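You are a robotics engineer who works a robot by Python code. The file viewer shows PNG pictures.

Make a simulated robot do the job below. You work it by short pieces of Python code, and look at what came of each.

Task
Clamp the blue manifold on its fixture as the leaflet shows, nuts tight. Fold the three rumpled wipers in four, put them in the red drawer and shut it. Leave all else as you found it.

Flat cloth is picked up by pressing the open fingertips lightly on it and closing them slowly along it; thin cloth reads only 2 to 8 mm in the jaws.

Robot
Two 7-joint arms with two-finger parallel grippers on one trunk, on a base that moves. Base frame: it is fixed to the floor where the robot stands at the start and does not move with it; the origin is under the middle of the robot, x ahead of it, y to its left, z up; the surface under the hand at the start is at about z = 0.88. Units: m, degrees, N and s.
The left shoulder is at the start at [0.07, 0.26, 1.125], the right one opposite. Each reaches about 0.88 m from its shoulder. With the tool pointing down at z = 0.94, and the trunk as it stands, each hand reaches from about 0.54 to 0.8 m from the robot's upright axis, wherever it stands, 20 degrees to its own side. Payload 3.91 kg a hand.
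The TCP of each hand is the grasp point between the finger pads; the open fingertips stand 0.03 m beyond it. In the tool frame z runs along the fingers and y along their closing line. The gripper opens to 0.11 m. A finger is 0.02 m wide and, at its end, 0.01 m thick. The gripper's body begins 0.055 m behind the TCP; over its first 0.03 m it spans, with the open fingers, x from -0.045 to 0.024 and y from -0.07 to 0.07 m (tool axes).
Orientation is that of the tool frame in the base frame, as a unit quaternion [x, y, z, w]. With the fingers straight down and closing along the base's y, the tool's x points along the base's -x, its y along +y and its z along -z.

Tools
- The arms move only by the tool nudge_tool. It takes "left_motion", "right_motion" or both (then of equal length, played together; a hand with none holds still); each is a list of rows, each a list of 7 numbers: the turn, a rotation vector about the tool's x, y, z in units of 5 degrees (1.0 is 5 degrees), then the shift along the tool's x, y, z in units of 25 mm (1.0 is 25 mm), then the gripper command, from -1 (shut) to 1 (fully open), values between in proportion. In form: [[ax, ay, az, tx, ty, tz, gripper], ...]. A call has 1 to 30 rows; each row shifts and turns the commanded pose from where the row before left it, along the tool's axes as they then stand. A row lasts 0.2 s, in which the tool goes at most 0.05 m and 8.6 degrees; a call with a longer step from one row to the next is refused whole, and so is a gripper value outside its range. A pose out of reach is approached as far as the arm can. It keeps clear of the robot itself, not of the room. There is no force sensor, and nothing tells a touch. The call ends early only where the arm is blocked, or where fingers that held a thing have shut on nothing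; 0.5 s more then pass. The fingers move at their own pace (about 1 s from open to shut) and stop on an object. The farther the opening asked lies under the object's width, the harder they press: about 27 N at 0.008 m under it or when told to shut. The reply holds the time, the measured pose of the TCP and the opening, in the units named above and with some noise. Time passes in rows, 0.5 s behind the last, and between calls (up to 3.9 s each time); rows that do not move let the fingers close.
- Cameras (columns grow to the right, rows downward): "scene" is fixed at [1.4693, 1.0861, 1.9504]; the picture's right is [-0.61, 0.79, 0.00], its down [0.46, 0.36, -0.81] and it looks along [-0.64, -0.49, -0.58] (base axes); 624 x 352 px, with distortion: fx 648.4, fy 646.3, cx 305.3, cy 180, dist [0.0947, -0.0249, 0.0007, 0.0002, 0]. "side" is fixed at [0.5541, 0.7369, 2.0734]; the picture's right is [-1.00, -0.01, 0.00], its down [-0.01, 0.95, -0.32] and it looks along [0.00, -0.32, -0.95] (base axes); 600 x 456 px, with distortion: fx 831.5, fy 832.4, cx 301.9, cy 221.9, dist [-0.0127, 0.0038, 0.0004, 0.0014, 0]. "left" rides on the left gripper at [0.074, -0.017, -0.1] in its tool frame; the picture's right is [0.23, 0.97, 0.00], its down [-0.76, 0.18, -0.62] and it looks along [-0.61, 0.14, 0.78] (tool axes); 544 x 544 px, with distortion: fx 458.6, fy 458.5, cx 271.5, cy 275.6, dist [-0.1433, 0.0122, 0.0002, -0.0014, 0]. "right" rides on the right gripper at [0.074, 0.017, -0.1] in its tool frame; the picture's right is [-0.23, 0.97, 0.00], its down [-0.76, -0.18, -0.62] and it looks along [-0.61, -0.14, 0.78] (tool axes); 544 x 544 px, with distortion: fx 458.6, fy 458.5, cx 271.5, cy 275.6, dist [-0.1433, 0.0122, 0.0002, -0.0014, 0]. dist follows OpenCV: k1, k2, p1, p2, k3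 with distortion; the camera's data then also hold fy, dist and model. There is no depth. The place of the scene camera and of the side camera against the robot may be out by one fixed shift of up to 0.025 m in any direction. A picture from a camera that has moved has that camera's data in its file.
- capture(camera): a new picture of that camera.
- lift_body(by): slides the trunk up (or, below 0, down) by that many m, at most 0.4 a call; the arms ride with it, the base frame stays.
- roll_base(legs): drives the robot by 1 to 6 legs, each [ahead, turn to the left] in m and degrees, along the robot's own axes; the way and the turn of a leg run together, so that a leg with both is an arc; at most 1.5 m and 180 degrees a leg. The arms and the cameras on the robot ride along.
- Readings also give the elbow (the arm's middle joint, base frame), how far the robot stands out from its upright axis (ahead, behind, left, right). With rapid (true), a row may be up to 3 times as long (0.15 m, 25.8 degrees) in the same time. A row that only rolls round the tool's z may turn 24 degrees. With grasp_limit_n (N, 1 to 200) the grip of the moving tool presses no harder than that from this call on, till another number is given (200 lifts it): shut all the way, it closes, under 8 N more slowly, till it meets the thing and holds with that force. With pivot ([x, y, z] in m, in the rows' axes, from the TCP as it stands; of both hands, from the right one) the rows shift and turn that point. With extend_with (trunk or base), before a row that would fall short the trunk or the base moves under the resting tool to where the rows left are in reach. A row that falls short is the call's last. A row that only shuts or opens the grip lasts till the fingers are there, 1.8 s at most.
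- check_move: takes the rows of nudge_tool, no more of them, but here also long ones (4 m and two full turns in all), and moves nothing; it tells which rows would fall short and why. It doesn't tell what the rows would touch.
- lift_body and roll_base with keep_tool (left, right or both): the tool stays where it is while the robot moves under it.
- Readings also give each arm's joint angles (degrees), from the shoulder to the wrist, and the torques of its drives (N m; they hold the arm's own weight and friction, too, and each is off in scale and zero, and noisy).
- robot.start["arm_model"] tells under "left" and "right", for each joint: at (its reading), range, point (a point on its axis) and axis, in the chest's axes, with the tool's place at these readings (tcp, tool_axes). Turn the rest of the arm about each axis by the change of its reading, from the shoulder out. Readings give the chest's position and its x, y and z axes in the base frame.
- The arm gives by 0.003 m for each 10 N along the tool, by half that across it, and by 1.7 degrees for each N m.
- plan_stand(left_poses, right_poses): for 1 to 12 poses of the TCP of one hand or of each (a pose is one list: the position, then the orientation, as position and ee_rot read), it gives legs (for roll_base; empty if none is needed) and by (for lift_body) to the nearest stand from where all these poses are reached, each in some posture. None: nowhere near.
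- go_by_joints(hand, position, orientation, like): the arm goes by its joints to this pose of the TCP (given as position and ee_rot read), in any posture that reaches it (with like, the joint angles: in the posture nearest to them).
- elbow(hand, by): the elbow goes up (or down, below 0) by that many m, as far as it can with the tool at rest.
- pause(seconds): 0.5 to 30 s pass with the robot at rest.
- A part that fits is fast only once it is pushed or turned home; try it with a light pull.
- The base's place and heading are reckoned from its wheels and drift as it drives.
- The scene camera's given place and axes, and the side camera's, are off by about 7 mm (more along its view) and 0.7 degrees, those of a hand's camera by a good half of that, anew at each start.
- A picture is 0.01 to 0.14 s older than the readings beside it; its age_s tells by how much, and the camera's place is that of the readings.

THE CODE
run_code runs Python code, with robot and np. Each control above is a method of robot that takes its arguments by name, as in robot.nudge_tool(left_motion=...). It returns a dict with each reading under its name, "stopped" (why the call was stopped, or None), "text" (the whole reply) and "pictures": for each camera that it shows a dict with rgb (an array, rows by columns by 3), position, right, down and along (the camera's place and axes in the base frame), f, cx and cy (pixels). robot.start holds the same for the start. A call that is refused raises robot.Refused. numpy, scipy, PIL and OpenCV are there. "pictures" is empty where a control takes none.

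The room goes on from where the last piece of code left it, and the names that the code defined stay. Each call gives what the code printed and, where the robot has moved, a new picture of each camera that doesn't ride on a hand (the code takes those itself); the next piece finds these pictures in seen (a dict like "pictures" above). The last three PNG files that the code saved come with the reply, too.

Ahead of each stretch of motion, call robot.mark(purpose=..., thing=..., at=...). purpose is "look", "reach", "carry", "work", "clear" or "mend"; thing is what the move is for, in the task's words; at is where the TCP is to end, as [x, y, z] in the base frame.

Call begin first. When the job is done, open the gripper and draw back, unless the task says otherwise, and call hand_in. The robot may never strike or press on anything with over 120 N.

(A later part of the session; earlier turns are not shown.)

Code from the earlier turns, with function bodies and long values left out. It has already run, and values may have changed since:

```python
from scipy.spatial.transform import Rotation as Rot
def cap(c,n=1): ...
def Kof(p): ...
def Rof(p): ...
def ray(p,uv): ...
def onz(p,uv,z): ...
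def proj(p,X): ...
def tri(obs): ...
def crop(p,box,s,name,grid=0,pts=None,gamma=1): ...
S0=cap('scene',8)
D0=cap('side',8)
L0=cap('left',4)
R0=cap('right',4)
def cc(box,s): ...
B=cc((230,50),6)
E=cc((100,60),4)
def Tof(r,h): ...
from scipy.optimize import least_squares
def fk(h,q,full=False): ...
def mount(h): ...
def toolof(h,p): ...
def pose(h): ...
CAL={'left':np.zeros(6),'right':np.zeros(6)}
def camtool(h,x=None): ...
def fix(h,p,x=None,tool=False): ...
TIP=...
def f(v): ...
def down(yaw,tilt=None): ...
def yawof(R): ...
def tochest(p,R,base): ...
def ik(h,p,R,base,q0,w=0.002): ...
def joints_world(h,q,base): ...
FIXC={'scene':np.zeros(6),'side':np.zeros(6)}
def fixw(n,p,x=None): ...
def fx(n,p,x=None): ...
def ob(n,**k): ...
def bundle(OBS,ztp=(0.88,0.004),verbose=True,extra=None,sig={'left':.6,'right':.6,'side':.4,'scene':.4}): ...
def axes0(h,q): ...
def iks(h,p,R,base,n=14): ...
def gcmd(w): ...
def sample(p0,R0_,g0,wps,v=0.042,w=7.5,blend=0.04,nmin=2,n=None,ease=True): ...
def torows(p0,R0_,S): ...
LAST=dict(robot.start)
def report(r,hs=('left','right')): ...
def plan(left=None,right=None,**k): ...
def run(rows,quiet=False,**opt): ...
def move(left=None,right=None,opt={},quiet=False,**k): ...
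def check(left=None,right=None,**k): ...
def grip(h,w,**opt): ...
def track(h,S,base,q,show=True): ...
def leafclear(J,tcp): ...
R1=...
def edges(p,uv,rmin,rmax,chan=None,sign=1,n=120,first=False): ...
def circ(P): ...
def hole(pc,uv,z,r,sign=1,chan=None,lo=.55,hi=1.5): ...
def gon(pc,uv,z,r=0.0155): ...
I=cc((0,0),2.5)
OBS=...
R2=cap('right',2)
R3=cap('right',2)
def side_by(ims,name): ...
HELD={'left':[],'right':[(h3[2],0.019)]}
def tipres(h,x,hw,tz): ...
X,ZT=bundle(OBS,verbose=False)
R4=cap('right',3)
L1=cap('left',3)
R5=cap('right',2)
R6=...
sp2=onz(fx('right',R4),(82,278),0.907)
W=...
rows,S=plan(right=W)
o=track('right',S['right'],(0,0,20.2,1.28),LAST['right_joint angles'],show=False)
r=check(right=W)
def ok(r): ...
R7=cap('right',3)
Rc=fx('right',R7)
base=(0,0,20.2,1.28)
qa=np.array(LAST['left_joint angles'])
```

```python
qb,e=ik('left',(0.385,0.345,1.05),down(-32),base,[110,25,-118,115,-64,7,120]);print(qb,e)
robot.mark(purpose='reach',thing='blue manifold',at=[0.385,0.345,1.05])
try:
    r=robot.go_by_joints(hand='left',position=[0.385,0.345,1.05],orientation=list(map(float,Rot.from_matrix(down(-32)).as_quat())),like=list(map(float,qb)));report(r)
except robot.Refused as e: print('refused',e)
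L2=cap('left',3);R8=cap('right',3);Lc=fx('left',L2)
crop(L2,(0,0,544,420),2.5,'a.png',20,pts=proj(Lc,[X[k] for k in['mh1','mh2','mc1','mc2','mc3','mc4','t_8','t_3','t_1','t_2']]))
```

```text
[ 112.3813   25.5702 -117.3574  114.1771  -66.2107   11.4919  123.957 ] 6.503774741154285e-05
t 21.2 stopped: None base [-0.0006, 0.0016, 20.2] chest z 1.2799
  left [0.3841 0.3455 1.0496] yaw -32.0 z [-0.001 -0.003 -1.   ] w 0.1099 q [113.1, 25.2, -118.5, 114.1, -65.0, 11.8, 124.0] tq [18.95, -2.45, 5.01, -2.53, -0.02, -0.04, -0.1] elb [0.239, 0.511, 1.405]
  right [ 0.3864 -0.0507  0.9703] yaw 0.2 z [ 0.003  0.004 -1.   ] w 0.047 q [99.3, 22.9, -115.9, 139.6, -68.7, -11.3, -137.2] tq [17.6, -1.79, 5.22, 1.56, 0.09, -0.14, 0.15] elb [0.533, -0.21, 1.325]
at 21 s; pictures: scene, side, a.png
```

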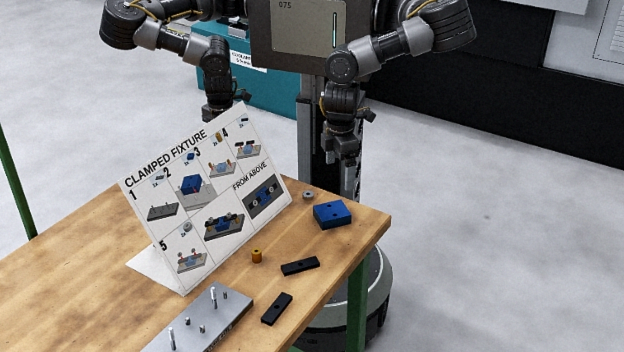

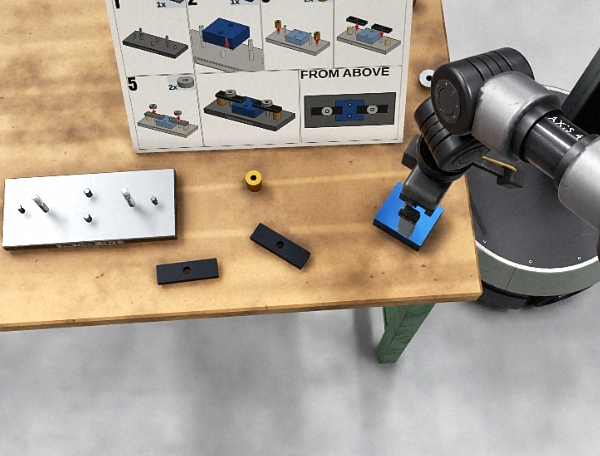

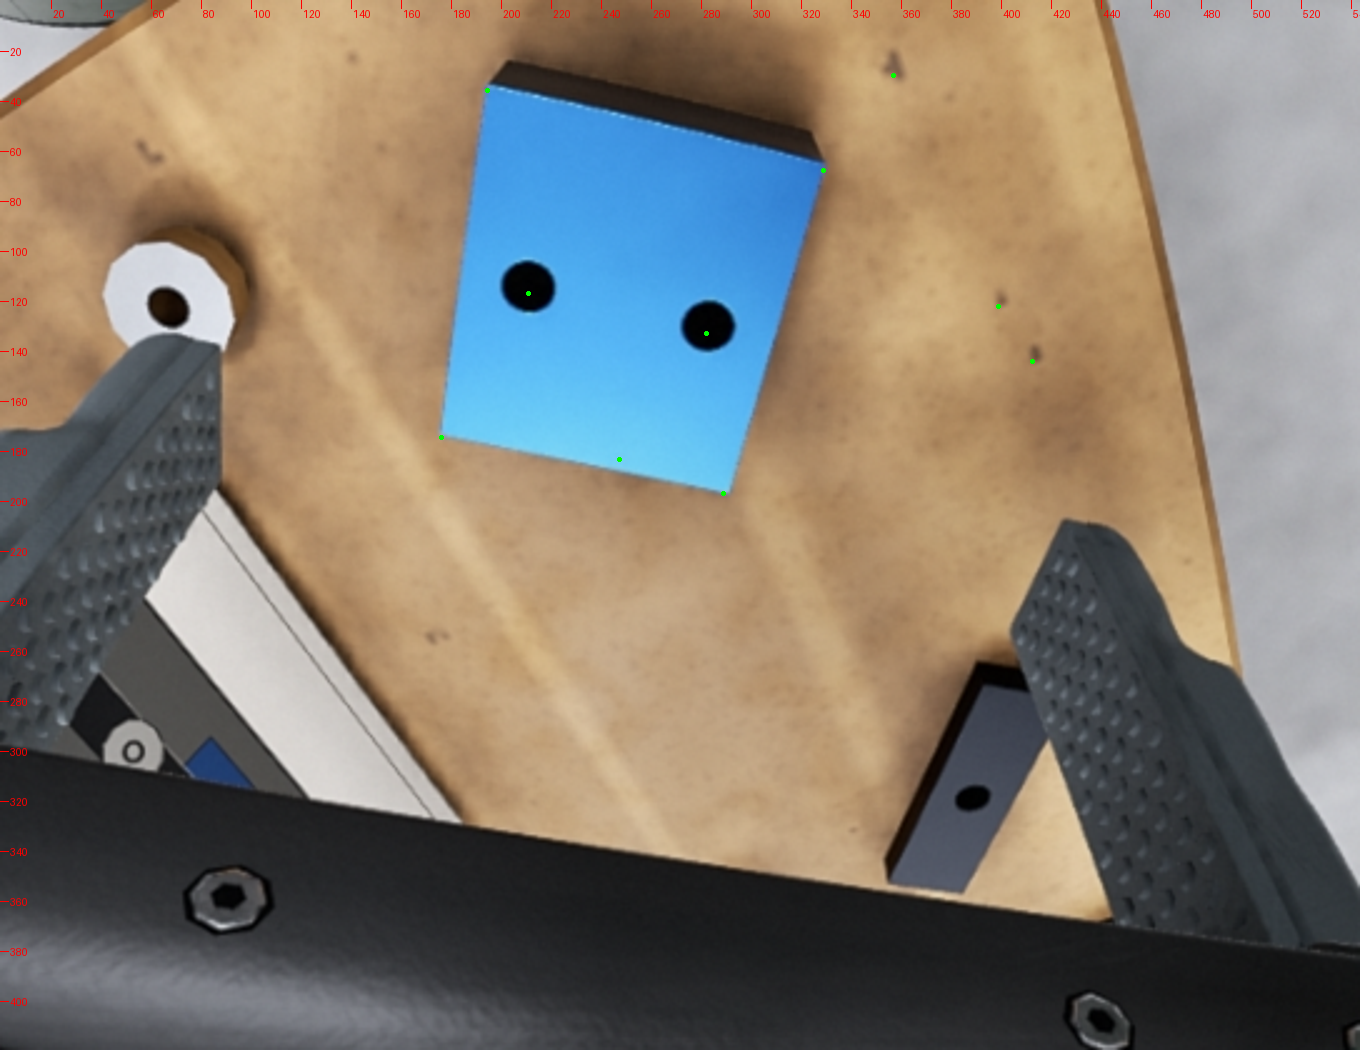

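```python
EP={0:np.zeros(3),1:np.zeros(3)};EB={0:np.zeros(2),1:np.zeros(2)};EPOCH=[1]
for p in(L0,R0,R1,R2,R3):p['ep']=0
for p in(R4,R5,R6,R7,R8,L1,L2):p['ep']=1
def cap(c,n=1):
    ps=[robot.capture(camera=c)['pictures'][c] for i in range(n)]
    p=dict(ps[-1]);p['ep']=EPOCH[0]
    if n>1: p['rgb']=np.mean([q['rgb'].astype(float) for q in ps],0).round().astype(np.uint8)
    return p
def newepoch(r):
    e=EPOCH[0]+1;b=np.array(r['robot x, y, heading'][:2]);o=EP[e-1];d=b-EB[e-1]
    EB[e]=b;EP[e]=np.r_[o[:2]+o[2]*np.array([-d[1],d[0]]),o[2]];EPOCH[0]=e
def rz(a): c,s=np.cos(a),np.sin(a);return np.array([[c,-s,0],[s,c,0],[0,0,1.]])
MOUNT={h:mount(h) for h in CAL}
def toolof(h,p,ep=None):
    c,M=MOUNT[h]
    if '_t' not in p: R=Rof(p).T@M;p['_t']=(np.array(p['position'])-R@c,R)
    t,R=p['_t'];e=p.get('ep',0);o=EP[e] if ep is None else ep;b=np.r_[EB[e],0];Z=rz(o[2])
    return Z@(t-b)+b+[o[0],o[1],0],Z@R
def totold(t,R):
    e=EPOCH[0];o=EP[e];b=np.r_[EB[e],0];Z=rz(-o[2]);return Z@(np.array(t)-b-[o[0],o[1],0])+b,Z@R
def fix(h,p,x=None,tool=False,ep=None,dt=0):
    t,R=(np.zeros(3),np.eye(3)) if tool else toolof(h,p,ep)
    c,M=camtool(h,x); q=dict(p); q['position']=t+R@c+dt; q['right'],q['down'],q['along']=M@R.T; return q
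def fproj(q,X):
    c=(np.reshape(X,(-1,3))-q['position'])@np.array([q['right'],q['down'],q['along']]).T;x=c[:,0]/c[:,2];y=c[:,1]/c[:,2];r2=x*x+y*y;k=q['dist'];d=1+k[0]*r2+k[1]*r2*r2
    return np.c_[q['f']*(x*d+2*k[2]*x*y+k[3]*(r2+2*x*x))+q['cx'],q['fy']*(y*d+k[2]*(r2+2*y*y)+2*k[3]*x*y)+q['cy']]
FP=np.array([.0093,.03,0.,.878])
def tipres(h,x,hw,tz,dl):
    q=fix(h,L0,x,True)
    r=[(fproj(q,[[sx*hw,sy*(w/2+dl),tz] for w,sy,sx,uv in TIP[h]])-[t[3] for t in TIP[h]]).ravel()]
    r+=[[onz(q,uv,z)[1]/0.00015] for uv,z in HELD[h]]
    return np.concatenate(r)
X={}
def bundle(OBS,verbose=(),extra=None,sig={'left':.6,'right':.6,'side':.4,'scene':.4}):
    names=sorted({o[0] for o in OBS}); ix={n:i for i,n in enumerate(names)};X0=[]
    for n in names:
        os=[(fx(c,p),uv) for m,c,p,uv in OBS if m==n]
        X0.append(X[n] if n in X else tri(os)[0] if len(os)>1 and not n.startswith('t_') else onz(*os[0],.878))
    cams=['left','right','side','scene'];groups={}
    for o in OBS: groups.setdefault(id(o[2]),[]).append(o)
    G_=[(g[0][1],g[0][2],[ix[o[0]] for o in g],np.array([o[3] for o in g])) for g in groups.values()]
    eps=sorted({g[1].get('ep',0) for g in G_ if g[0] in CAL}-{0});ne=len(eps);ng=len(G_);ti=[ix[n] for n in names if n.startswith('t_')];o1=28+3*ne;o2=o1+3*ng
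    def f(v):
        xs={c:v[6*i:6*i+6] for i,c in enumerate(cams)}; hw,tz,dl,zt=v[24:28]; E_={0:np.zeros(3),**{e:v[28+3*i:31+3*i] for i,e in enumerate(eps)}};DT=v[o1:o2].reshape(-1,3);Xv=v[o2:].reshape(-1,3);r=[]
        for (c,p,ii,uv),dt in zip(G_,DT):
            q=fix(c,p,xs[c],ep=E_[p.get('ep',0)],dt=dt) if c in CAL else fixw(c,p,xs[c]); r.append(((fproj(q,Xv[ii])-uv)/sig[c]).ravel())
        for h in['left','right']: r+=[tipres(h,xs[h],hw,tz,dl)/.7,xs[h][:3]/.004,xs[h][3:]/.005]
        for c in['side','scene']: r+=[xs[c][:3]/.02,xs[c][3:]/.012]
        r+=[(xs['side'][:3]-xs['scene'][:3])/.011,[(hw-.0095)/.001,(tz-.03)/.0007,dl/.001,(zt-.88)/.004],(Xv[ti,2]-zt)/.0002,v[28:o1]/.03,DT.ravel()/.0003]
        if extra: r.append(extra({n:Xv[ix[n]] for n in names},zt))
        return np.concatenate(r)
    s=least_squares(f,np.r_[CAL['left'],CAL['right'],FIXC['side'],FIXC['scene'],FP,np.ravel([EP[e] for e in eps]),np.zeros(3*ng),np.ravel(X0)],x_scale='jac',loss='soft_l1',f_scale=2,max_nfev=25)
    v=s.x; CAL['left']=v[:6].copy();CAL['right']=v[6:12].copy();FIXC['side']=v[12:18].copy();FIXC['scene']=v[18:24].copy();FP[:]=v[24:28]
    for i,e in enumerate(eps):EP[e]=v[28+3*i:31+3*i].copy()
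    X.update({n:v[o2:].reshape(-1,3)[ix[n]].copy() for n in names})
    print('CAL',CAL,'FP',FP,'EP',{e:EP[e] for e in eps[-2:]},'rms %.2f'%np.sqrt(np.mean(s.fun**2)),'max dt %.4f'%np.abs(v[o1:o2]).max())
    for n in verbose: print(n,X[n],[round(float(np.linalg.norm(proj(fx(c,p),X[n])-uv)),1) for m,c,p,uv in OBS if m==n])
def add(c,p,**k):
    for n,uv in k.items(): OBS.append((n,c,p,np.array(uv,float)))
Lc=fx('left',L2)
m1=hole(Lc,I(528,286),.906,.0055,chan=[0,0,1]);m2=hole(Lc,I(708,326),.906,.0055,chan=[0,0,1]);print(m1,m2)
add('left',L2,mh1=m1[2],mh2=m2[2],mc3=I(487,84),mc2=I(826,162),mc1=I(729,494),mc4=I(440,436),t_mc2b=I(811,131),t_3=I(894,67),t_1=I(1001,299),t_2=I(1035,353),t_5=I(149,154),strap2=I(972,798),leafR=I(218,489),nutP=I(168,307))
D2=cap('side',4)
add('side',D0,t_11=B(723,675));add('left',L2,t_11=I(436,637))
s7=hole(fx('right',R8),I(650,410),.907,.0045);print(s7,hole(fx('right',R8),I(650,410),.907,.012,sign=-1,chan=[0,1,0],lo=.75,hi=1.3))
s4=hole(fx('right',R4),(82,278),.907,.0045);s0=hole(fx('right',R0),E(191,526),.907,.0045)
add('right',R8,sp2=s7[2],leafB=I(1051,410));add('right',R4,sp2=s4[2],t_6=(475.5,204.5));add('right',R0,sp2=s0[2],leafB=E(560,511))
n6=hole(fx('right',R6),(258.5,230),.891,.0053);add('right',R6,nutP=n6[2],t_5=(100+(1262-873)/2.3-.5,60+90/2.3-.5),leafR=(100+(1130-873)/2.3-.5,60+573/2.3-.5))
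add('right',R2,nv=(262,177.8),t_nv=(263,158.7));add('right',R1,nv=I(650,244))
def ex(Y,zt): return np.r_[(Y['nv'][:2]-Y['t_nv'][:2])/.0001,(Y['nv'][2]-Y['nut2'][2])/.0001,(Y['nut1'][2]-Y['nut2'][2])/.0002,(Y['nutP'][2]-Y['nut2'][2])/.0002,(Y['sp2'][2]-Y['spacer1'][2])/.0002,
   [(Y[k][2]-Y['mh1'][2])/.0002 for k in('mh2','mc1','mc2','mc3','mc4')],(Y['mc2'][:2]-Y['t_mc2b'][:2])/.0001,(Y['mc1'][:2]-Y['t_mc1b'][:2])/.0001]
OBS=[o for o in OBS if not(o[0]=='nv' and o[2] is R1)]
import time;t0=time.time()
bundle(OBS,['mh1','mh2','mc1','mc2','mc3','mc4','sp2','nut1','nut2','nutP','t_5','leafR','strap2','stud1','stud2'],ex);print(time.time()-t0)
```

```text
(array([0.3855, 0.3145, 0.906 ]), np.float64(0.00567381456906371), array([210.9143, 114.2666]), np.float64(0.039323089369145726)) (array([0.4067, 0.3484, 0.906 ]), np.float64(0.005694267248719741), array([282.8118, 130.0464]), np.float64(0.04302129294748384))
(array([ 0.3865, -0.0514,  0.907 ]), np.float64(0.004494395620756021), array([258.6246, 163.8695]), np.float64(0.028071466844956962)) (array([ 0.3865, -0.0514,  0.907 ]), np.float64(0.011963575584058554), array([258.6077, 163.9488]), np.float64(0.0370283805338871))
CAL {'left': array([-0.0005,  0.0047, -0.0005, -0.0008, -0.0044,  0.0011]), 'right': array([-0.0027,  0.0026,  0.0079, -0.0004, -0.006 , -0.0038])} FP [0.0095 0.0322 0.0008 0.8778] EP {1: array([ 0.0001,  0.0001, -0.0036])} rms 1.79 max dt 0.0002
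mh1 [0.3859 0.3136 0.9065] [0.1, 0.1, 0.2]
mh2 [0.4072 0.3474 0.9066] [0.2, 0.4, 0.5, 0.2]
mc1 [0.4487 0.3389 0.9065] [0.2, 0.4, 0.4]
mc2 [0.3811 0.3815 0.9065] [0.3, 0.3, 0.6, 0.1]
mc3 [0.3443 0.3225 0.9065] [0.1, 0.4, 0.4]
mc4 [0.4117 0.2799 0.9065] [0.1, 0.5, 0.6]
sp2 [ 0.3856 -0.0528  0.9071] [0.6, 0.3, 0.4]
nut1 [0.358  0.0971 0.8922] [0.2, 0.0]
nut2 [ 0.4614 -0.0654  0.8922] [0.2, 0.1, 0.5]
nutP [0.3646 0.2281 0.8923] [1.8, 1.0]
t_5 [0.3322 0.2358 0.8778] [0.3, 1.1, 0.1, 0.5, 0.1]
leafR [0.4023 0.2048 0.8819] [1.2, 0.5, 0.3, 18.3, 0.8]
strap2 [0.5882 0.3771 0.8889] [0.0, 0.1, 0.3]
stud1 [0.8124 0.3198 0.9562] [0.1, 0.1]
stud2 [0.9419 0.3317 0.9569] [0.2, 0.3]
13.020202398300171
at 21 s; pictures: none, as the robot has not moved
```

```python
OBS=[o for o in OBS if not(o[0]=='leafR' and o[2] is L2)]
for h in CAL: print(h,tipres(h,CAL[h],*FP[:3]).round(1))
for m,c,p,uv in OBS:
    e=np.linalg.norm(proj(fx(c,p),X[m])-uv)
    if e>1: print(m,c,round(e,1))
ims=[]
for p,w in((R0,.11),(R1,.061),(R8,.047)):
    q=fix('right',p,tool=True)
    for sy in(-1,1):
        uv=fproj(q,[[sx*FP[0],sy*(w/2+FP[2]),FP[1]] for sx in(1,-1)]);c=uv.mean(0).astype(int)
        ims.append(crop(p,(c[0]-25,c[1]-45,c[0]+25,c[1]+45),6,None,10,pts=uv,gamma=.7))
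side_by(ims,'a.png')
```

```text
left [ 0.1 -0.3  0.1  0.1 -0.   0.4  0.  -0.4]
right [-0.5 -0.1  0.   0.1 -0.8 -0.3  0.2  2.4 -0.2  0.3 -0.3 -1.  -0.4  0.6 -0.1  0.  -0.5 -0.  -2.1]
leafR side 1.2
t_5 right 1.1
nutP left 1.8
nutP right 1.0
t_nv right 1.9
at 21 s; pictures: a.png
```

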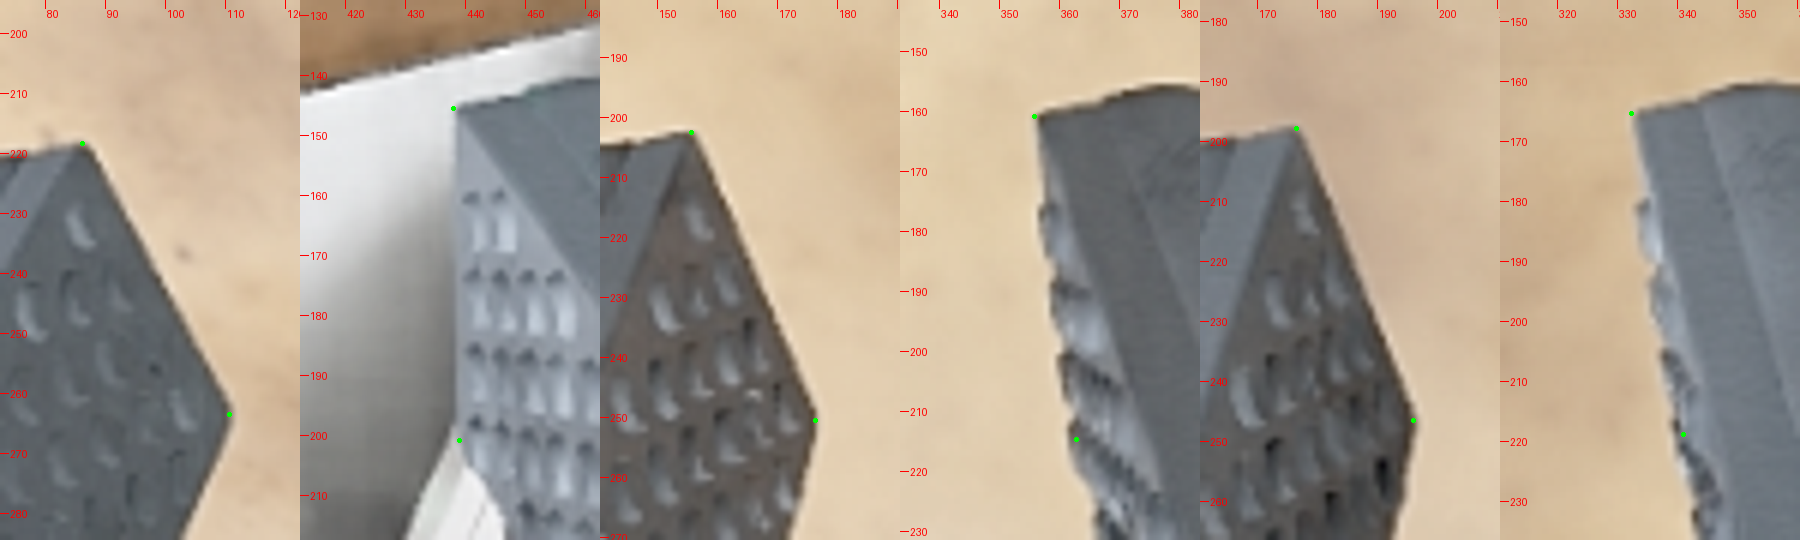

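```python
mc=(X['mh1']+X['mh2'])/2;sp=X['sp2']
robot.mark(purpose='reach',thing='blue manifold and spacer',at=[float(mc[0]),float(mc[1]),0.915])
move(left=[((mc[0],mc[1],0.97),down(-32.05),0.095),((mc[0],mc[1],0.915),None,0.088)],right=[((sp[0],sp[1],0.95),down(0),0.044),((sp[0],sp[1],0.919),None,0.042)],v=0.035)
L3=cap('left',2);R9=cap('right',2)
run({'left':[[0,0,0,0,0,0,-1]],'right':[[0,0,0,0,0,0,-1]]})
L4=cap('left',3);R10=cap('right',3)
side_by([crop(L3,(60,40,480,400),2.1,None,20),crop(L4,(60,40,480,400),2.1,None,20)],'a.png')
side_by([crop(R9,(130,100,430,330),3,None,20),crop(R10,(130,100,430,330),3,None,20)],'b.png')
```

```text
t 22.9 stopped: None base [-0.0006, 0.0016, 20.2] chest z 1.2786
  left [0.3971 0.3307 0.9149] yaw -32.2 z [-0.003 -0.    -1.   ] w 0.089 q [97.0, 20.0, -123.7, 104.5, -58.1, -0.9, 120.0] tq [20.56, -0.63, 4.98, -0.92, -0.12, -0.16, -0.1] elb [0.28, 0.493, 1.306]
  right [ 0.3861 -0.0536  0.919 ] yaw -0.0 z [-0.004 -0.001 -1.   ] w 0.0441 q [91.6, 22.8, -118.5, 134.4, -68.2, -17.8, -142.2] tq [17.0, -2.77, 5.19, 1.85, 0.16, -0.17, 0.15] elb [0.535, -0.209, 1.274]
t 24.1 stopped: None base [-0.0006, 0.0016, 20.2] chest z 1.2785
  left [0.3965 0.3304 0.915 ] yaw -32.1 z [ 0.002  0.004 -1.   ] w 0.0699 q [97.0, 19.9, -123.7, 104.9, -58.2, -1.5, 120.3] tq [19.71, -1.42, 4.72, -0.91, -0.31, -0.33, -0.12] elb [0.28, 0.493, 1.306]
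  right [ 0.3863 -0.0531  0.9188] yaw -0.0 z [-0.005 -0.001 -1.   ] w 0.0229 q [91.5, 22.9, -118.4, 134.2, -68.2, -17.8, -142.4] tq [17.35, -1.99, 5.46, 2.0, 0.06, -0.16, 0.14] elb [0.535, -0.21, 1.273]
at 24 s; pictures: scene, side, a.png, b.png
```

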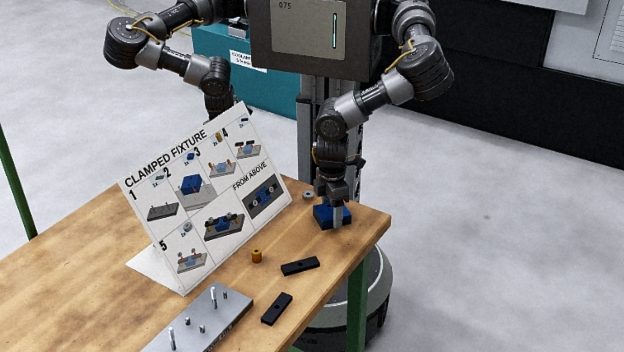

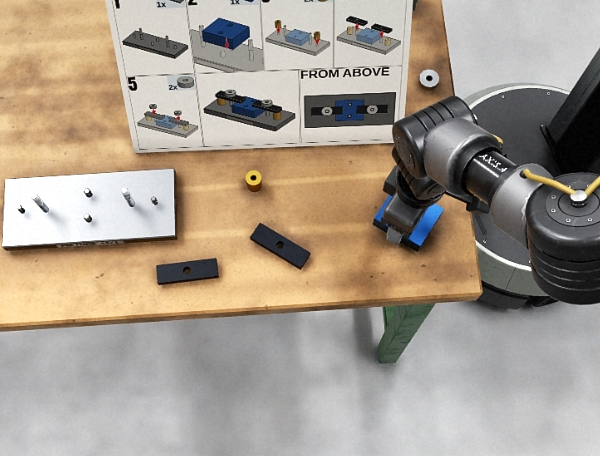

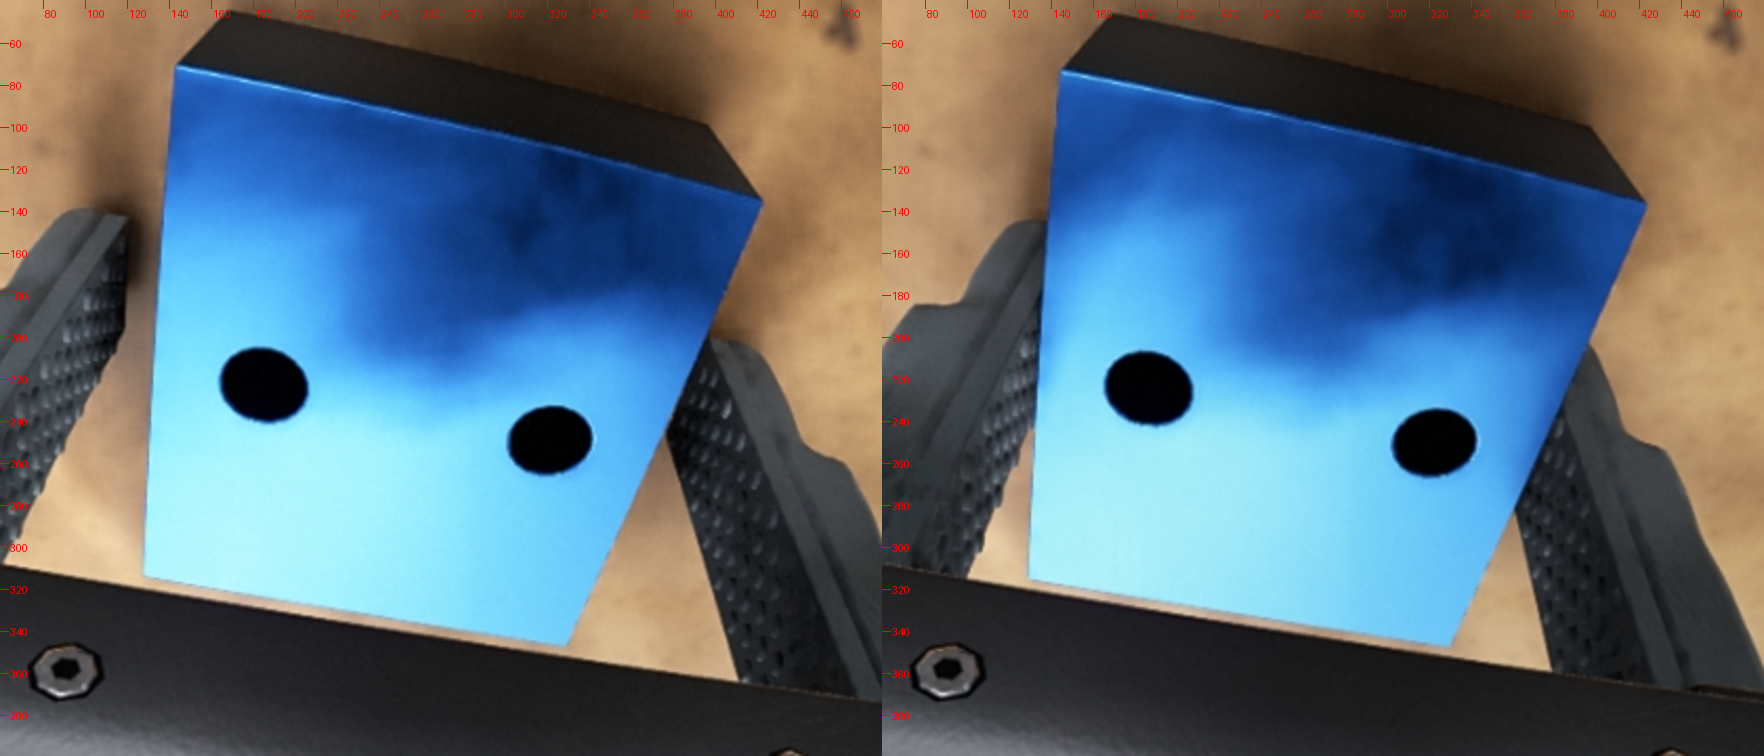

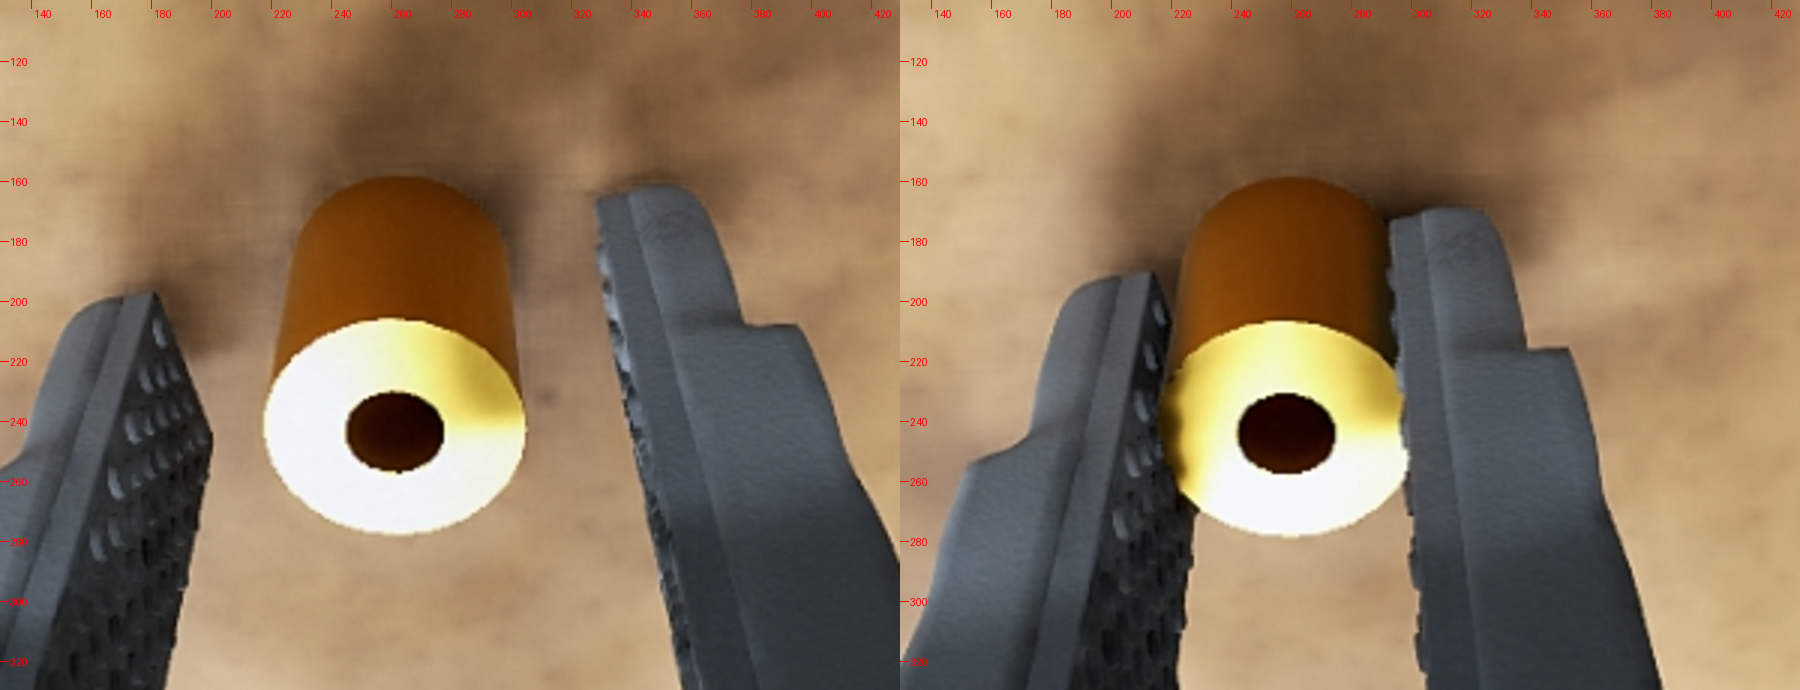

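```python
J=cc((60,40),2.1)
Lc=fx('left',L3);a1=hole(Lc,J(264,384),.9065,.0056,chan=[0,0,1]);a2=hole(Lc,J(550,440),.9065,.0056,chan=[0,0,1]);print(a1,a2)
add('left',L3,mh1=a1[2],mh2=a2[2],mc3=J(176,64),mc2=J(763,202),t_mc2b=J(709,126),mc1=J(568,646),mc4=J(144,575),t_3=J(843,30))
TIP['left']+=[(0.089,-1,1,J(128,217)),(0.089,-1,-1,J(125,328))]
s9=hole(fx('right',R9),(261,243),.907,.0045);add('right',R9,sp2=s9[2]);print(s9)
TIP['right']+=[(0.044,-1,1,(181.3,196.8)),(0.044,-1,-1,(200.7,245.5)),(0.044,1,1,(328.3,165.3))]
TIP['right']=[t for t in TIP['right'] if not(t[0]==.11 and t[1]==1 and t[2]==-1)]
s10=hole(fx('right',R10),(258.5,244),.907,.0045);HELD['right'].append((s10[2],.012))
Lc=fx('left',L4);b1=hole(Lc,J(266,388),.9065,.0056,chan=[0,0,1]);b2=hole(Lc,J(552,442),.9065,.0056,chan=[0,0,1]);HELD['left'].append((proj(Lc,(b1[0]+b2[0])/2),.0085))
tL,RL=pose('left');tR,RR=pose('right');zL0=tL[2];zR0=tR[2]
robot.mark(purpose='carry',thing='blue manifold and spacer',at=[0.38,0.36,1.04])
r=move(left=[((tL[0],tL[1],0.97),None,0),((0.38,0.36,1.04),down(-45),0)],right=[((tR[0],tR[1],0.965),None,0),((0.325,0.0,0.985),None,0),((0.313,0.06,1.02),down(5),0)])
if not r['stopped']:
    r=robot.roll_base(legs=[[0,65]]);newepoch(r);report(r)
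    L5=cap('left',2);R11=cap('right',2)
    side_by([crop(L5,(0,0,544,544),1.6,None,40),crop(R11,(0,0,544,544),1.6,None,40)],'a.png')
    print(onz(fx('right',R11),[(0,0),(543,0),(0,400),(543,335)],0))
```

```text
(array([0.3857, 0.3136, 0.9065]), np.float64(0.005858672577729258), array([185.1538, 223.2363]), np.float64(0.03366990874121992)) (array([0.4071, 0.3474, 0.9065]), np.float64(0.00583928380812638), array([321.4762, 249.617 ]), np.float64(0.03593196419840418))
(array([ 0.3858, -0.0528,  0.907 ]), np.float64(0.004552786482305632), array([261.1697, 243.8039]), np.float64(0.030759730275668924))
t 26.2 stopped: None base [-0.0006, 0.0016, 20.2] chest z 1.279
  left [0.3808 0.3603 1.0396] yaw -44.9 z [-0.006  0.003 -1.   ] w 0.0699 q [113.3, 26.7, -121.1, 114.4, -63.7, 11.0, 109.4] tq [19.94, -1.54, 5.94, -3.09, -0.09, -0.13, -0.14] elb [0.232, 0.519, 1.403]
  right [0.3122 0.0606 1.02  ] yaw 4.9 z [-0.001 -0.004 -1.   ] w 0.0229 q [105.7, -0.2, -105.4, 134.9, -68.2, 0.7, -121.7] tq [16.4, -0.06, 5.7, 0.11, 0.15, -0.2, 0.11] elb [0.489, -0.0631, 1.374]
t 29.9 stopped: None base [0.0012, 0.0015, 86.7] chest z 1.279
  left [-0.1773  0.4951  1.0394] yaw 21.4 z [-0.005 -0.005 -1.   ] w 0.0699 q [113.2, 26.7, -121.1, 114.3, -63.7, 11.0, 109.4] tq [20.67, -1.74, 6.14, -2.79, -0.08, -0.01, -0.15] elb [-0.381, 0.422, 1.402]
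  right [0.0699 0.3095 1.0192] yaw 71.2 z [ 0.007  0.003 -1.   ] w 0.0229 q [105.7, -0.6, -105.5, 135.1, -68.5, 0.4, -121.2] tq [16.96, -0.69, 5.65, 0.01, 0.07, -0.08, 0.1] elb [0.252, 0.422, 1.373]
[[ 0.6076  0.0038  0.    ]
 [-0.4504  0.6531  0.    ]
 [ 1.8969  0.9972  0.    ]
 [-0.2071  1.7973  0.    ]]
at 30 s; pictures: scene, side, a.png
```

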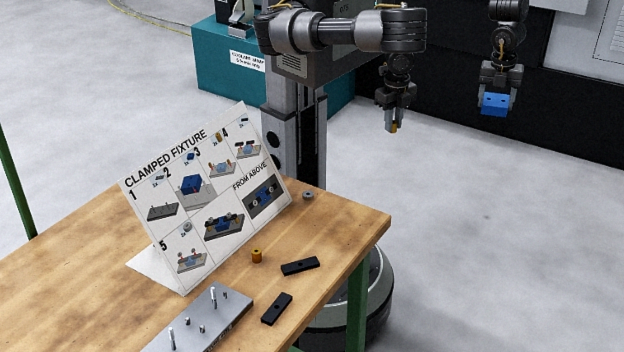

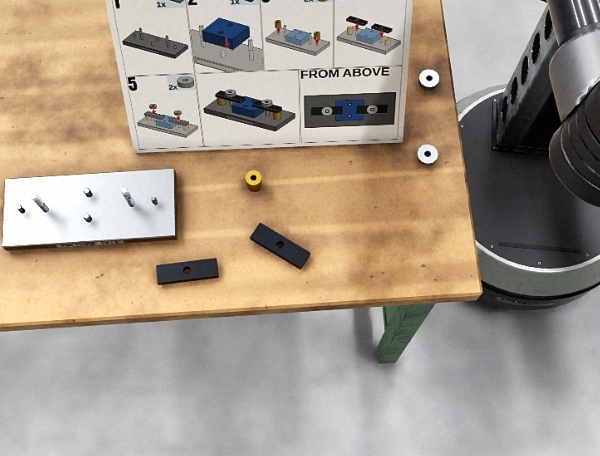

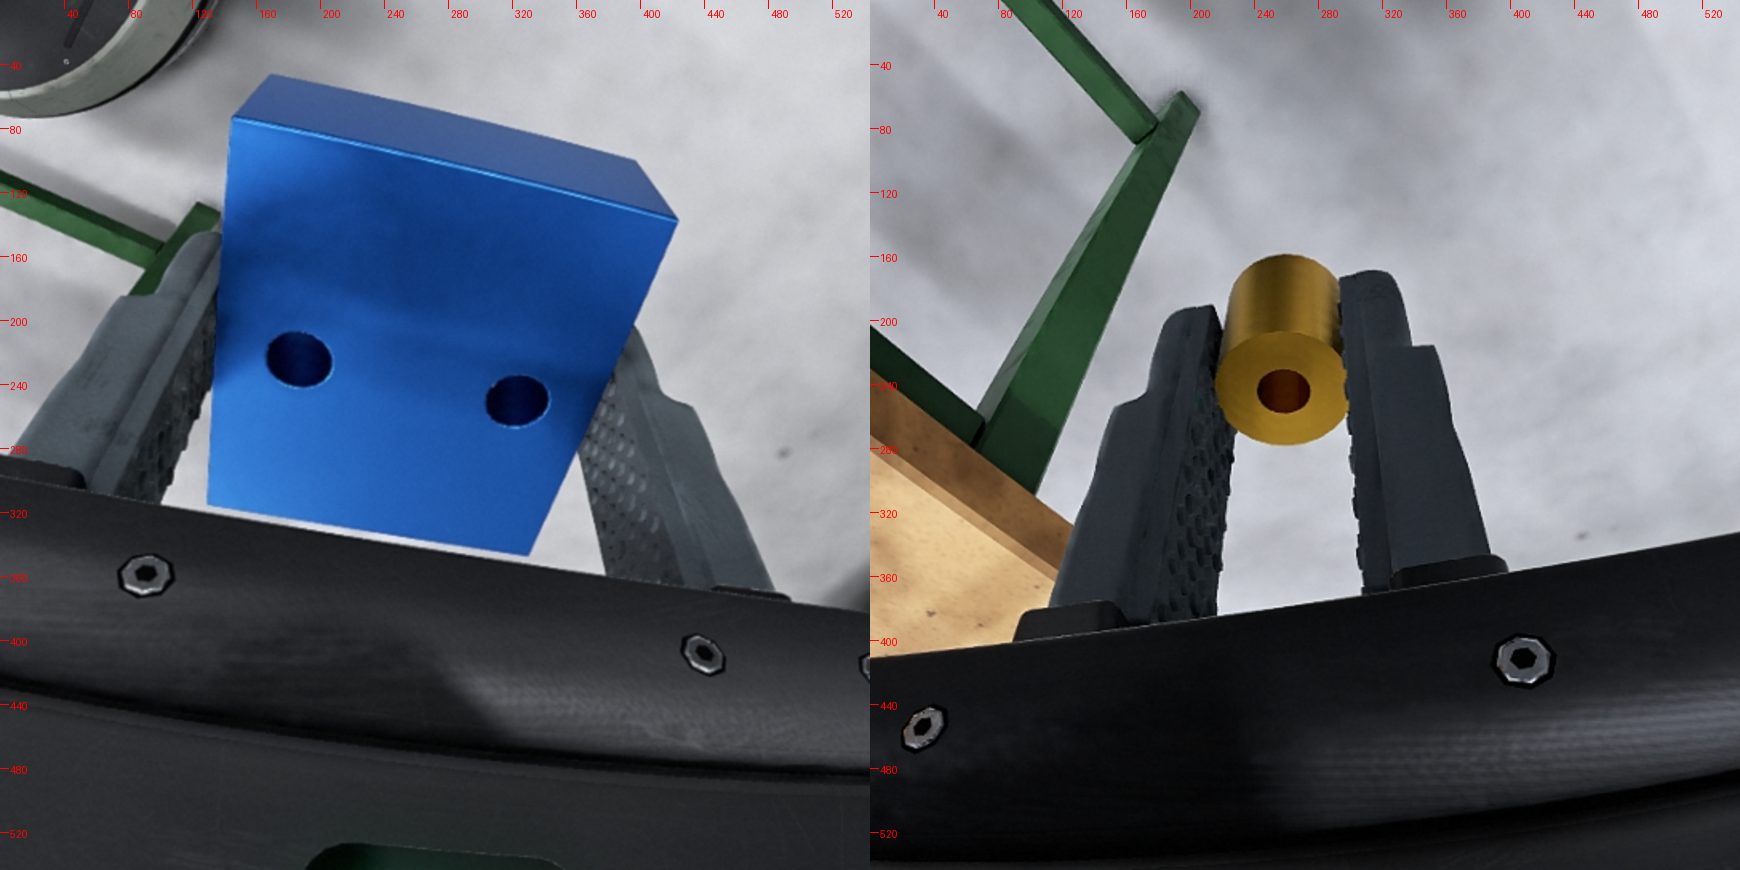

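```python
print(onz(fx('left',L5),[(543,370),(543,300),(543,200)],0))
bundle(OBS,['mh1','mh2','sp2','nut1','nutP','strap1','strap2','stud1','stud2','dA','dB','pin1','spacer1'],ex)
for base in[(0.71,0.78,-65,1.28),(0.72,0.77,-68,1.28)]:
  print(base);q=[100,-10,-119,80,-60,10,-100]
  for h,p,y in[('right',(0.78,0.316,0.94),-175),('right',(0.943,0.33,0.965),-175),('right',(0.978,0.335,0.94),-175),('right',(0.978,0.335,1.02),-175),('right',(0.358,0.097,0.91),0),('right',(0.365,0.23,0.91),-175),('right',(0.589,0.377,0.91),-215),('right',(0.726,0.419,0.91),-175),('left',(0.879,0.325,0.933),-175),('left',(0.726,0.419,0.91),-175),('left',(0.943,0.33,0.965),-175)]:
    q[6]=90 if (h=='left' or y==0) else -100
    q1,e=ik(h,p,down(y),base,q);print('  ',h,p,q1.round(),round(e,2),joints_world(h,q1,base)[3])
def drive(b,legs):
    x,y,th=b;out=[]
    for d,a in legs:
        for i in range(20):
            t=np.radians(th+a/40);x+=d/20*np.cos(t);y+=d/20*np.sin(t);th+=a/20;out.append((x,y,th))
    return np.array(out)
s=least_squares(lambda v:drive((0.001,0.0015,86.7),[[v[0],0],[v[1],-86.7],[0.2,-66]])[-1,:2]-[0.715,0.775],[.4,.7]);legs=[[float(s.x[0]),0],[float(s.x[1]),-86.7],[0.2,-66]];print(legs)
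pth=drive((0,0,86.7),legs);print(np.linalg.norm(pth[:,:2]-[0.37,0.39],axis=1).min(),pth[:,1].max())
```

```text
[[ 0.2855  2.1701  0.    ]
 [ 0.0572  1.821   0.    ]
 [-0.1843  1.472   0.    ]]
CAL {'left': array([-0.0003,  0.0047, -0.0003, -0.0004, -0.005 , -0.    ]), 'right': array([-0.0026,  0.0026,  0.0081,  0.0003, -0.0052, -0.0047])} FP [0.0096 0.0326 0.0009 0.8775] EP {1: array([ 0.0001,  0.0002, -0.0042])} rms 0.54 max dt 0.0002
mh1 [0.3859 0.3137 0.9065] [0.1, 0.1, 0.3, 0.6]
mh2 [0.4072 0.3475 0.9065] [0.2, 0.3, 0.5, 0.3, 0.5]
sp2 [ 0.3853 -0.0529  0.907 ] [0.4, 0.3, 0.4, 0.2]
nut1 [0.3577 0.097  0.8918] [0.3, 0.0]
nutP [0.3646 0.2278 0.8919] [1.5, 1.4]
strap1 [0.7252 0.4193 0.8879] [0.0, 0.0]
strap2 [0.5883 0.3772 0.8888] [0.0, 0.0, 0.3]
stud1 [0.8125 0.3198 0.956 ] [0.1, 0.1]
stud2 [0.9419 0.3316 0.9566] [0.2, 0.3]
dA [0.8795 0.3053 0.9121] [0.1, 0.2]
dB [0.8761 0.3452 0.9121] [0.1, 0.2]
pin1 [0.7785 0.3159 0.9115] [0.2, 0.3]
spacer1 [0.6306 0.2779 0.907 ] [0.1, 0.2]
(0.71, 0.78, -65, 1.28)
   right (0.78, 0.316, 0.94) [  99.   15. -121.  112.  -60.   -2.  -66.] 0.0 [0.5921 0.24   1.324 ]
   right (0.943, 0.33, 0.965) [  97.   -6. -113.   82.  -67.   10.  -71.] 0.0 [0.7232 0.2989 1.3151]
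   right (0.978, 0.335, 0.94) [  94.  -12. -115.   71.  -67.   12.  -75.] 0.0 [0.7559 0.3231 1.2901]
   right (0.978, 0.335, 1.02) [ 102.  -11. -111.   75.  -71.   17.  -73.] 0.0 [0.7465 0.3229 1.3477]
   right (0.358, 0.097, 0.91) [ 105.   60. -145.   78.  -50.   16.   44.] 0.0 [0.2988 0.2882 1.3092]
   right (0.365, 0.23, 0.91) [ 104.   80. -130.  109.  -64.   -6. -133.] 0.0 [0.2082 0.368  1.2816]
   right (0.589, 0.377, 0.91) [ 100.   35. -140.  140.  -52.  -26.  -28.] 0.0 [0.4594 0.2309 1.312 ]
   right (0.726, 0.419, 0.91) [  96.   10. -128.  132.  -57.  -18.  -45.] 0.0 [0.6258 0.2479 1.3023]
   left (0.879, 0.325, 0.933) [  98.  -11. -122.   84.  -57.   11.   76.] 0.0 [1.0404 0.4544 1.3172]
   left (0.726, 0.419, 0.91) [  78.  -23. -100.   86.  -84.  -11.   89.] 0.01 [0.9544 0.4548 1.2058]
   left (0.943, 0.33, 0.965) [ 103.   -2. -122.   90.  -57.   12.   73.] 0.0 [1.0952 0.4726 1.3469]
(0.72, 0.77, -68, 1.28)
   right (0.78, 0.316, 0.94) [  99.   13. -121.  112.  -60.   -2.  -66.] 0.0 [0.5915 0.2406 1.3234]
   right (0.943, 0.33, 0.965) [  97.   -9. -113.   82.  -67.   10.  -71.] 0.0 [0.7231 0.299  1.3148]
   right (0.978, 0.335, 0.94) [  94.  -15. -115.   71.  -67.   11.  -75.] 0.0 [0.7559 0.3231 1.29  ]
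   right (0.978, 0.335, 1.02) [ 102.  -14. -110.   76.  -71.   17.  -73.] 0.0 [0.7466 0.3229 1.3478]
   right (0.358, 0.097, 0.91) [ 105.   57. -145.   77.  -49.   16.   45.] 0.0 [0.3018 0.2883 1.3111]
   right (0.365, 0.23, 0.91) [ 105.   76. -133.  109.  -62.   -5. -133.] 0.0 [0.2118 0.3664 1.2889]
   right (0.589, 0.377, 0.91) [ 100.   32. -140.  140.  -52.  -26.  -28.] 0.0 [0.4576 0.2323 1.3116]
   right (0.726, 0.419, 0.91) [  96.    7. -127.  132.  -58.  -18.  -46.] 0.0 [0.6243 0.2479 1.3012]
   left (0.879, 0.325, 0.933) [  98.   -8. -121.   90.  -57.    8.   81.] 0.0 [1.0541 0.4309 1.3187]
   left (0.726, 0.419, 0.91) [  85.  -23. -108.   92.  -75.   -5.   98.] 0.0 [0.9503 0.4267 1.2416]
   left (0.943, 0.33, 0.965) [ 103.    1. -121.   97.  -58.    9.   77.] 0.0 [1.1106 0.4502 1.3487]
[[0.3731492921340067, 0], [0.8090239658361311, -86.7], [0.2, -66]]
0.34336273112079707 0.8765187428796684
at 30 s; pictures: none, as the robot has not moved
```

```python
s=least_squares(lambda v:drive((0.001,0.0015,86.5),[[v[0],0],[v[1],-86],[0.2,-66.5]])[-1,:2]-[0.718,0.785],[.4,.7]);legs=[[float(s.x[0]),0],[float(s.x[1]),-86],[0.2,-66.5]];print(legs)
robot.mark(purpose='carry',thing='blue manifold and spacer',at=[1.09,0.42,1.04])
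r=robot.roll_base(legs=legs);newepoch(r);report(r);print(r['text'][:300])
L6=cap('left',3);R12=cap('right',3)
KP=['stud1','stud2','dA','dB','pin1','pc1','pc2','strap1','spacer1','leafL']
side_by([crop(L6,(0,0,544,544),1.6,None,40,pts=proj(fx('left',L6),[X[k] for k in KP])),crop(R12,(0,0,544,544),1.6,None,40,pts=proj(fx('right',R12),[X[k] for k in KP]))],'a.png')
```

```text
[[0.37881737224290024, 0], [0.8113216975685753, -86], [0.2, -66.5]]
t 36.7 stopped: stopped in leg 1: the robot was blocked (the scanner: something stands in the base's way); the commanded pose is now the measured one base [0.0169, 0.3138, 86.6] chest z 1.279
  left [-0.1588  0.8083  1.0395] yaw 21.5 z [-0.005 -0.005 -1.   ] w 0.0699 q [113.2, 26.7, -121.1, 114.3, -63.7, 11.0, 109.4] tq [20.24, -1.96, 6.19, -2.55, -0.12, -0.05, -0.12] elb [-0.364, 0.735, 1.402]
  right [0.0888 0.6235 1.0192] yaw 71.3 z [ 0.007  0.002 -1.   ] w 0.0229 q [105.7, -0.6, -105.5, 135.1, -68.5, 0.4, -121.2] tq [16.95, -0.3, 5.68, -0.11, 0.11, -0.08, 0.13] elb [0.269, 0.736, 1.374]
time_s: 36.7
left_position: [-0.1607, 0.8073, 1.0399]
left_ee_rot: [-0.188, 0.982, -0.001, -0.002]
left_grip_width: 0.0699
left_joint angles: [113.2, 26.7, -121.1, 114.3, -63.7, 11.0, 109.4]
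left_joint torques: [20.24, -1.96, 6.19, -2.55, -0.12, -0.05, -0.12]
left_elbow: [-0.364, 0.735, 1.402]
right
at 37 s; pictures: scene, side, a.png
```

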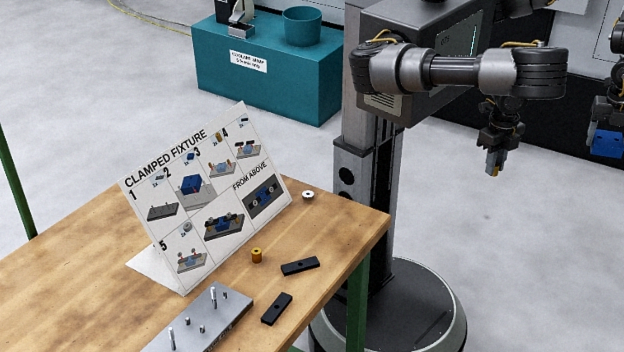

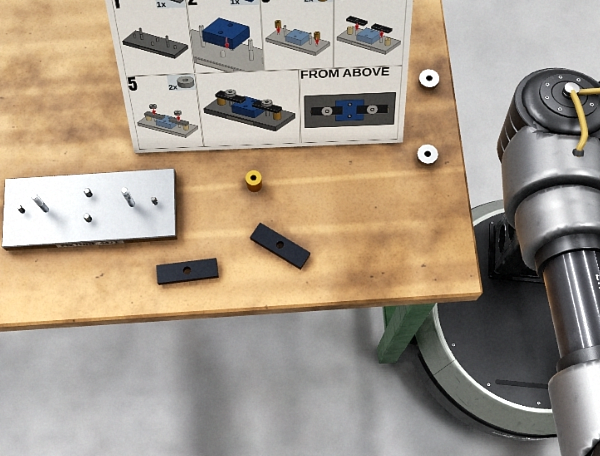

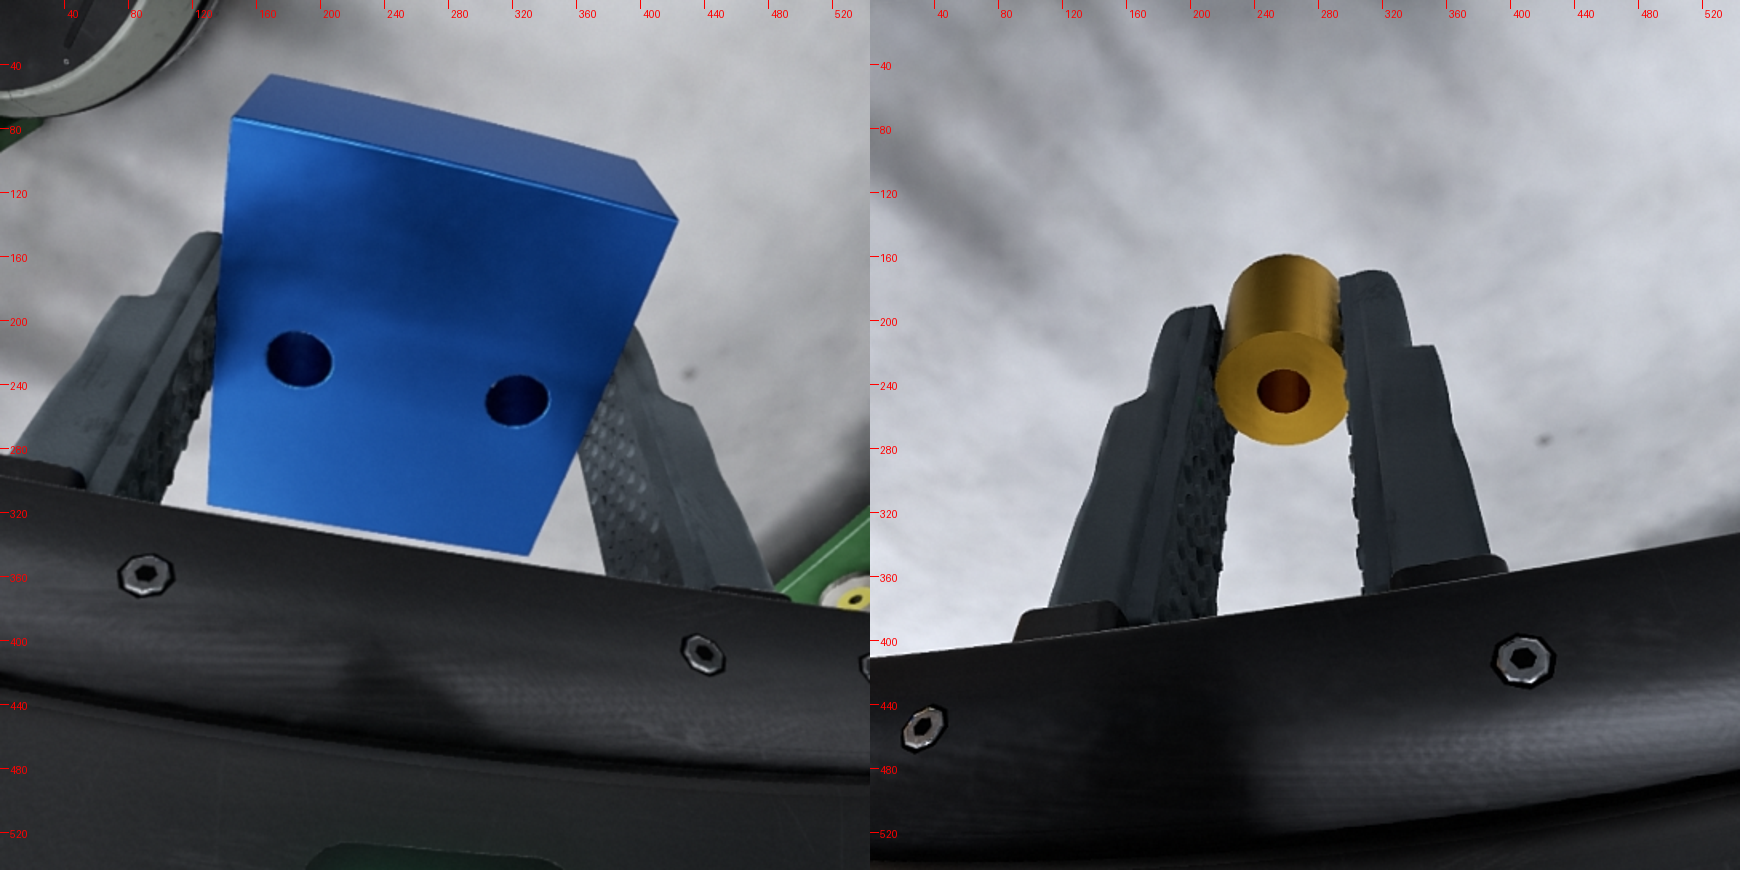

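```python
Dc=fx('side',D0);Sc=fx('scene',S0);D3=cap('side',4);S3=cap('scene',4)
print('leg foot',onz(Dc,[(378,362),(395,362.5)],0))
print('leg foot R11',onz(fx('right',R11),[(194.7,57),(206,70)],0))
print(r['stands out'])
print('green thing',onz(fx('left',L6),[(485,370),(543,318)],0))
side_by([crop(D3,(340,180,600,456),3,None,20,gamma=.8),crop(S3,(280,170,500,352),4,None,20,gamma=.8)],'a.png')
```

```text
leg foot [[0.3631 0.4104 0.    ]
 [0.3207 0.4109 0.    ]]
leg foot R11 [[0.3156 0.3695 0.    ]
 [0.3112 0.4083 0.    ]]
[0.54, 0.28, 0.48, 0.32]
green thing [[0.4366 2.2598 0.    ]
 [0.1234 2.2139 0.    ]]
at 37 s; pictures: a.png
```

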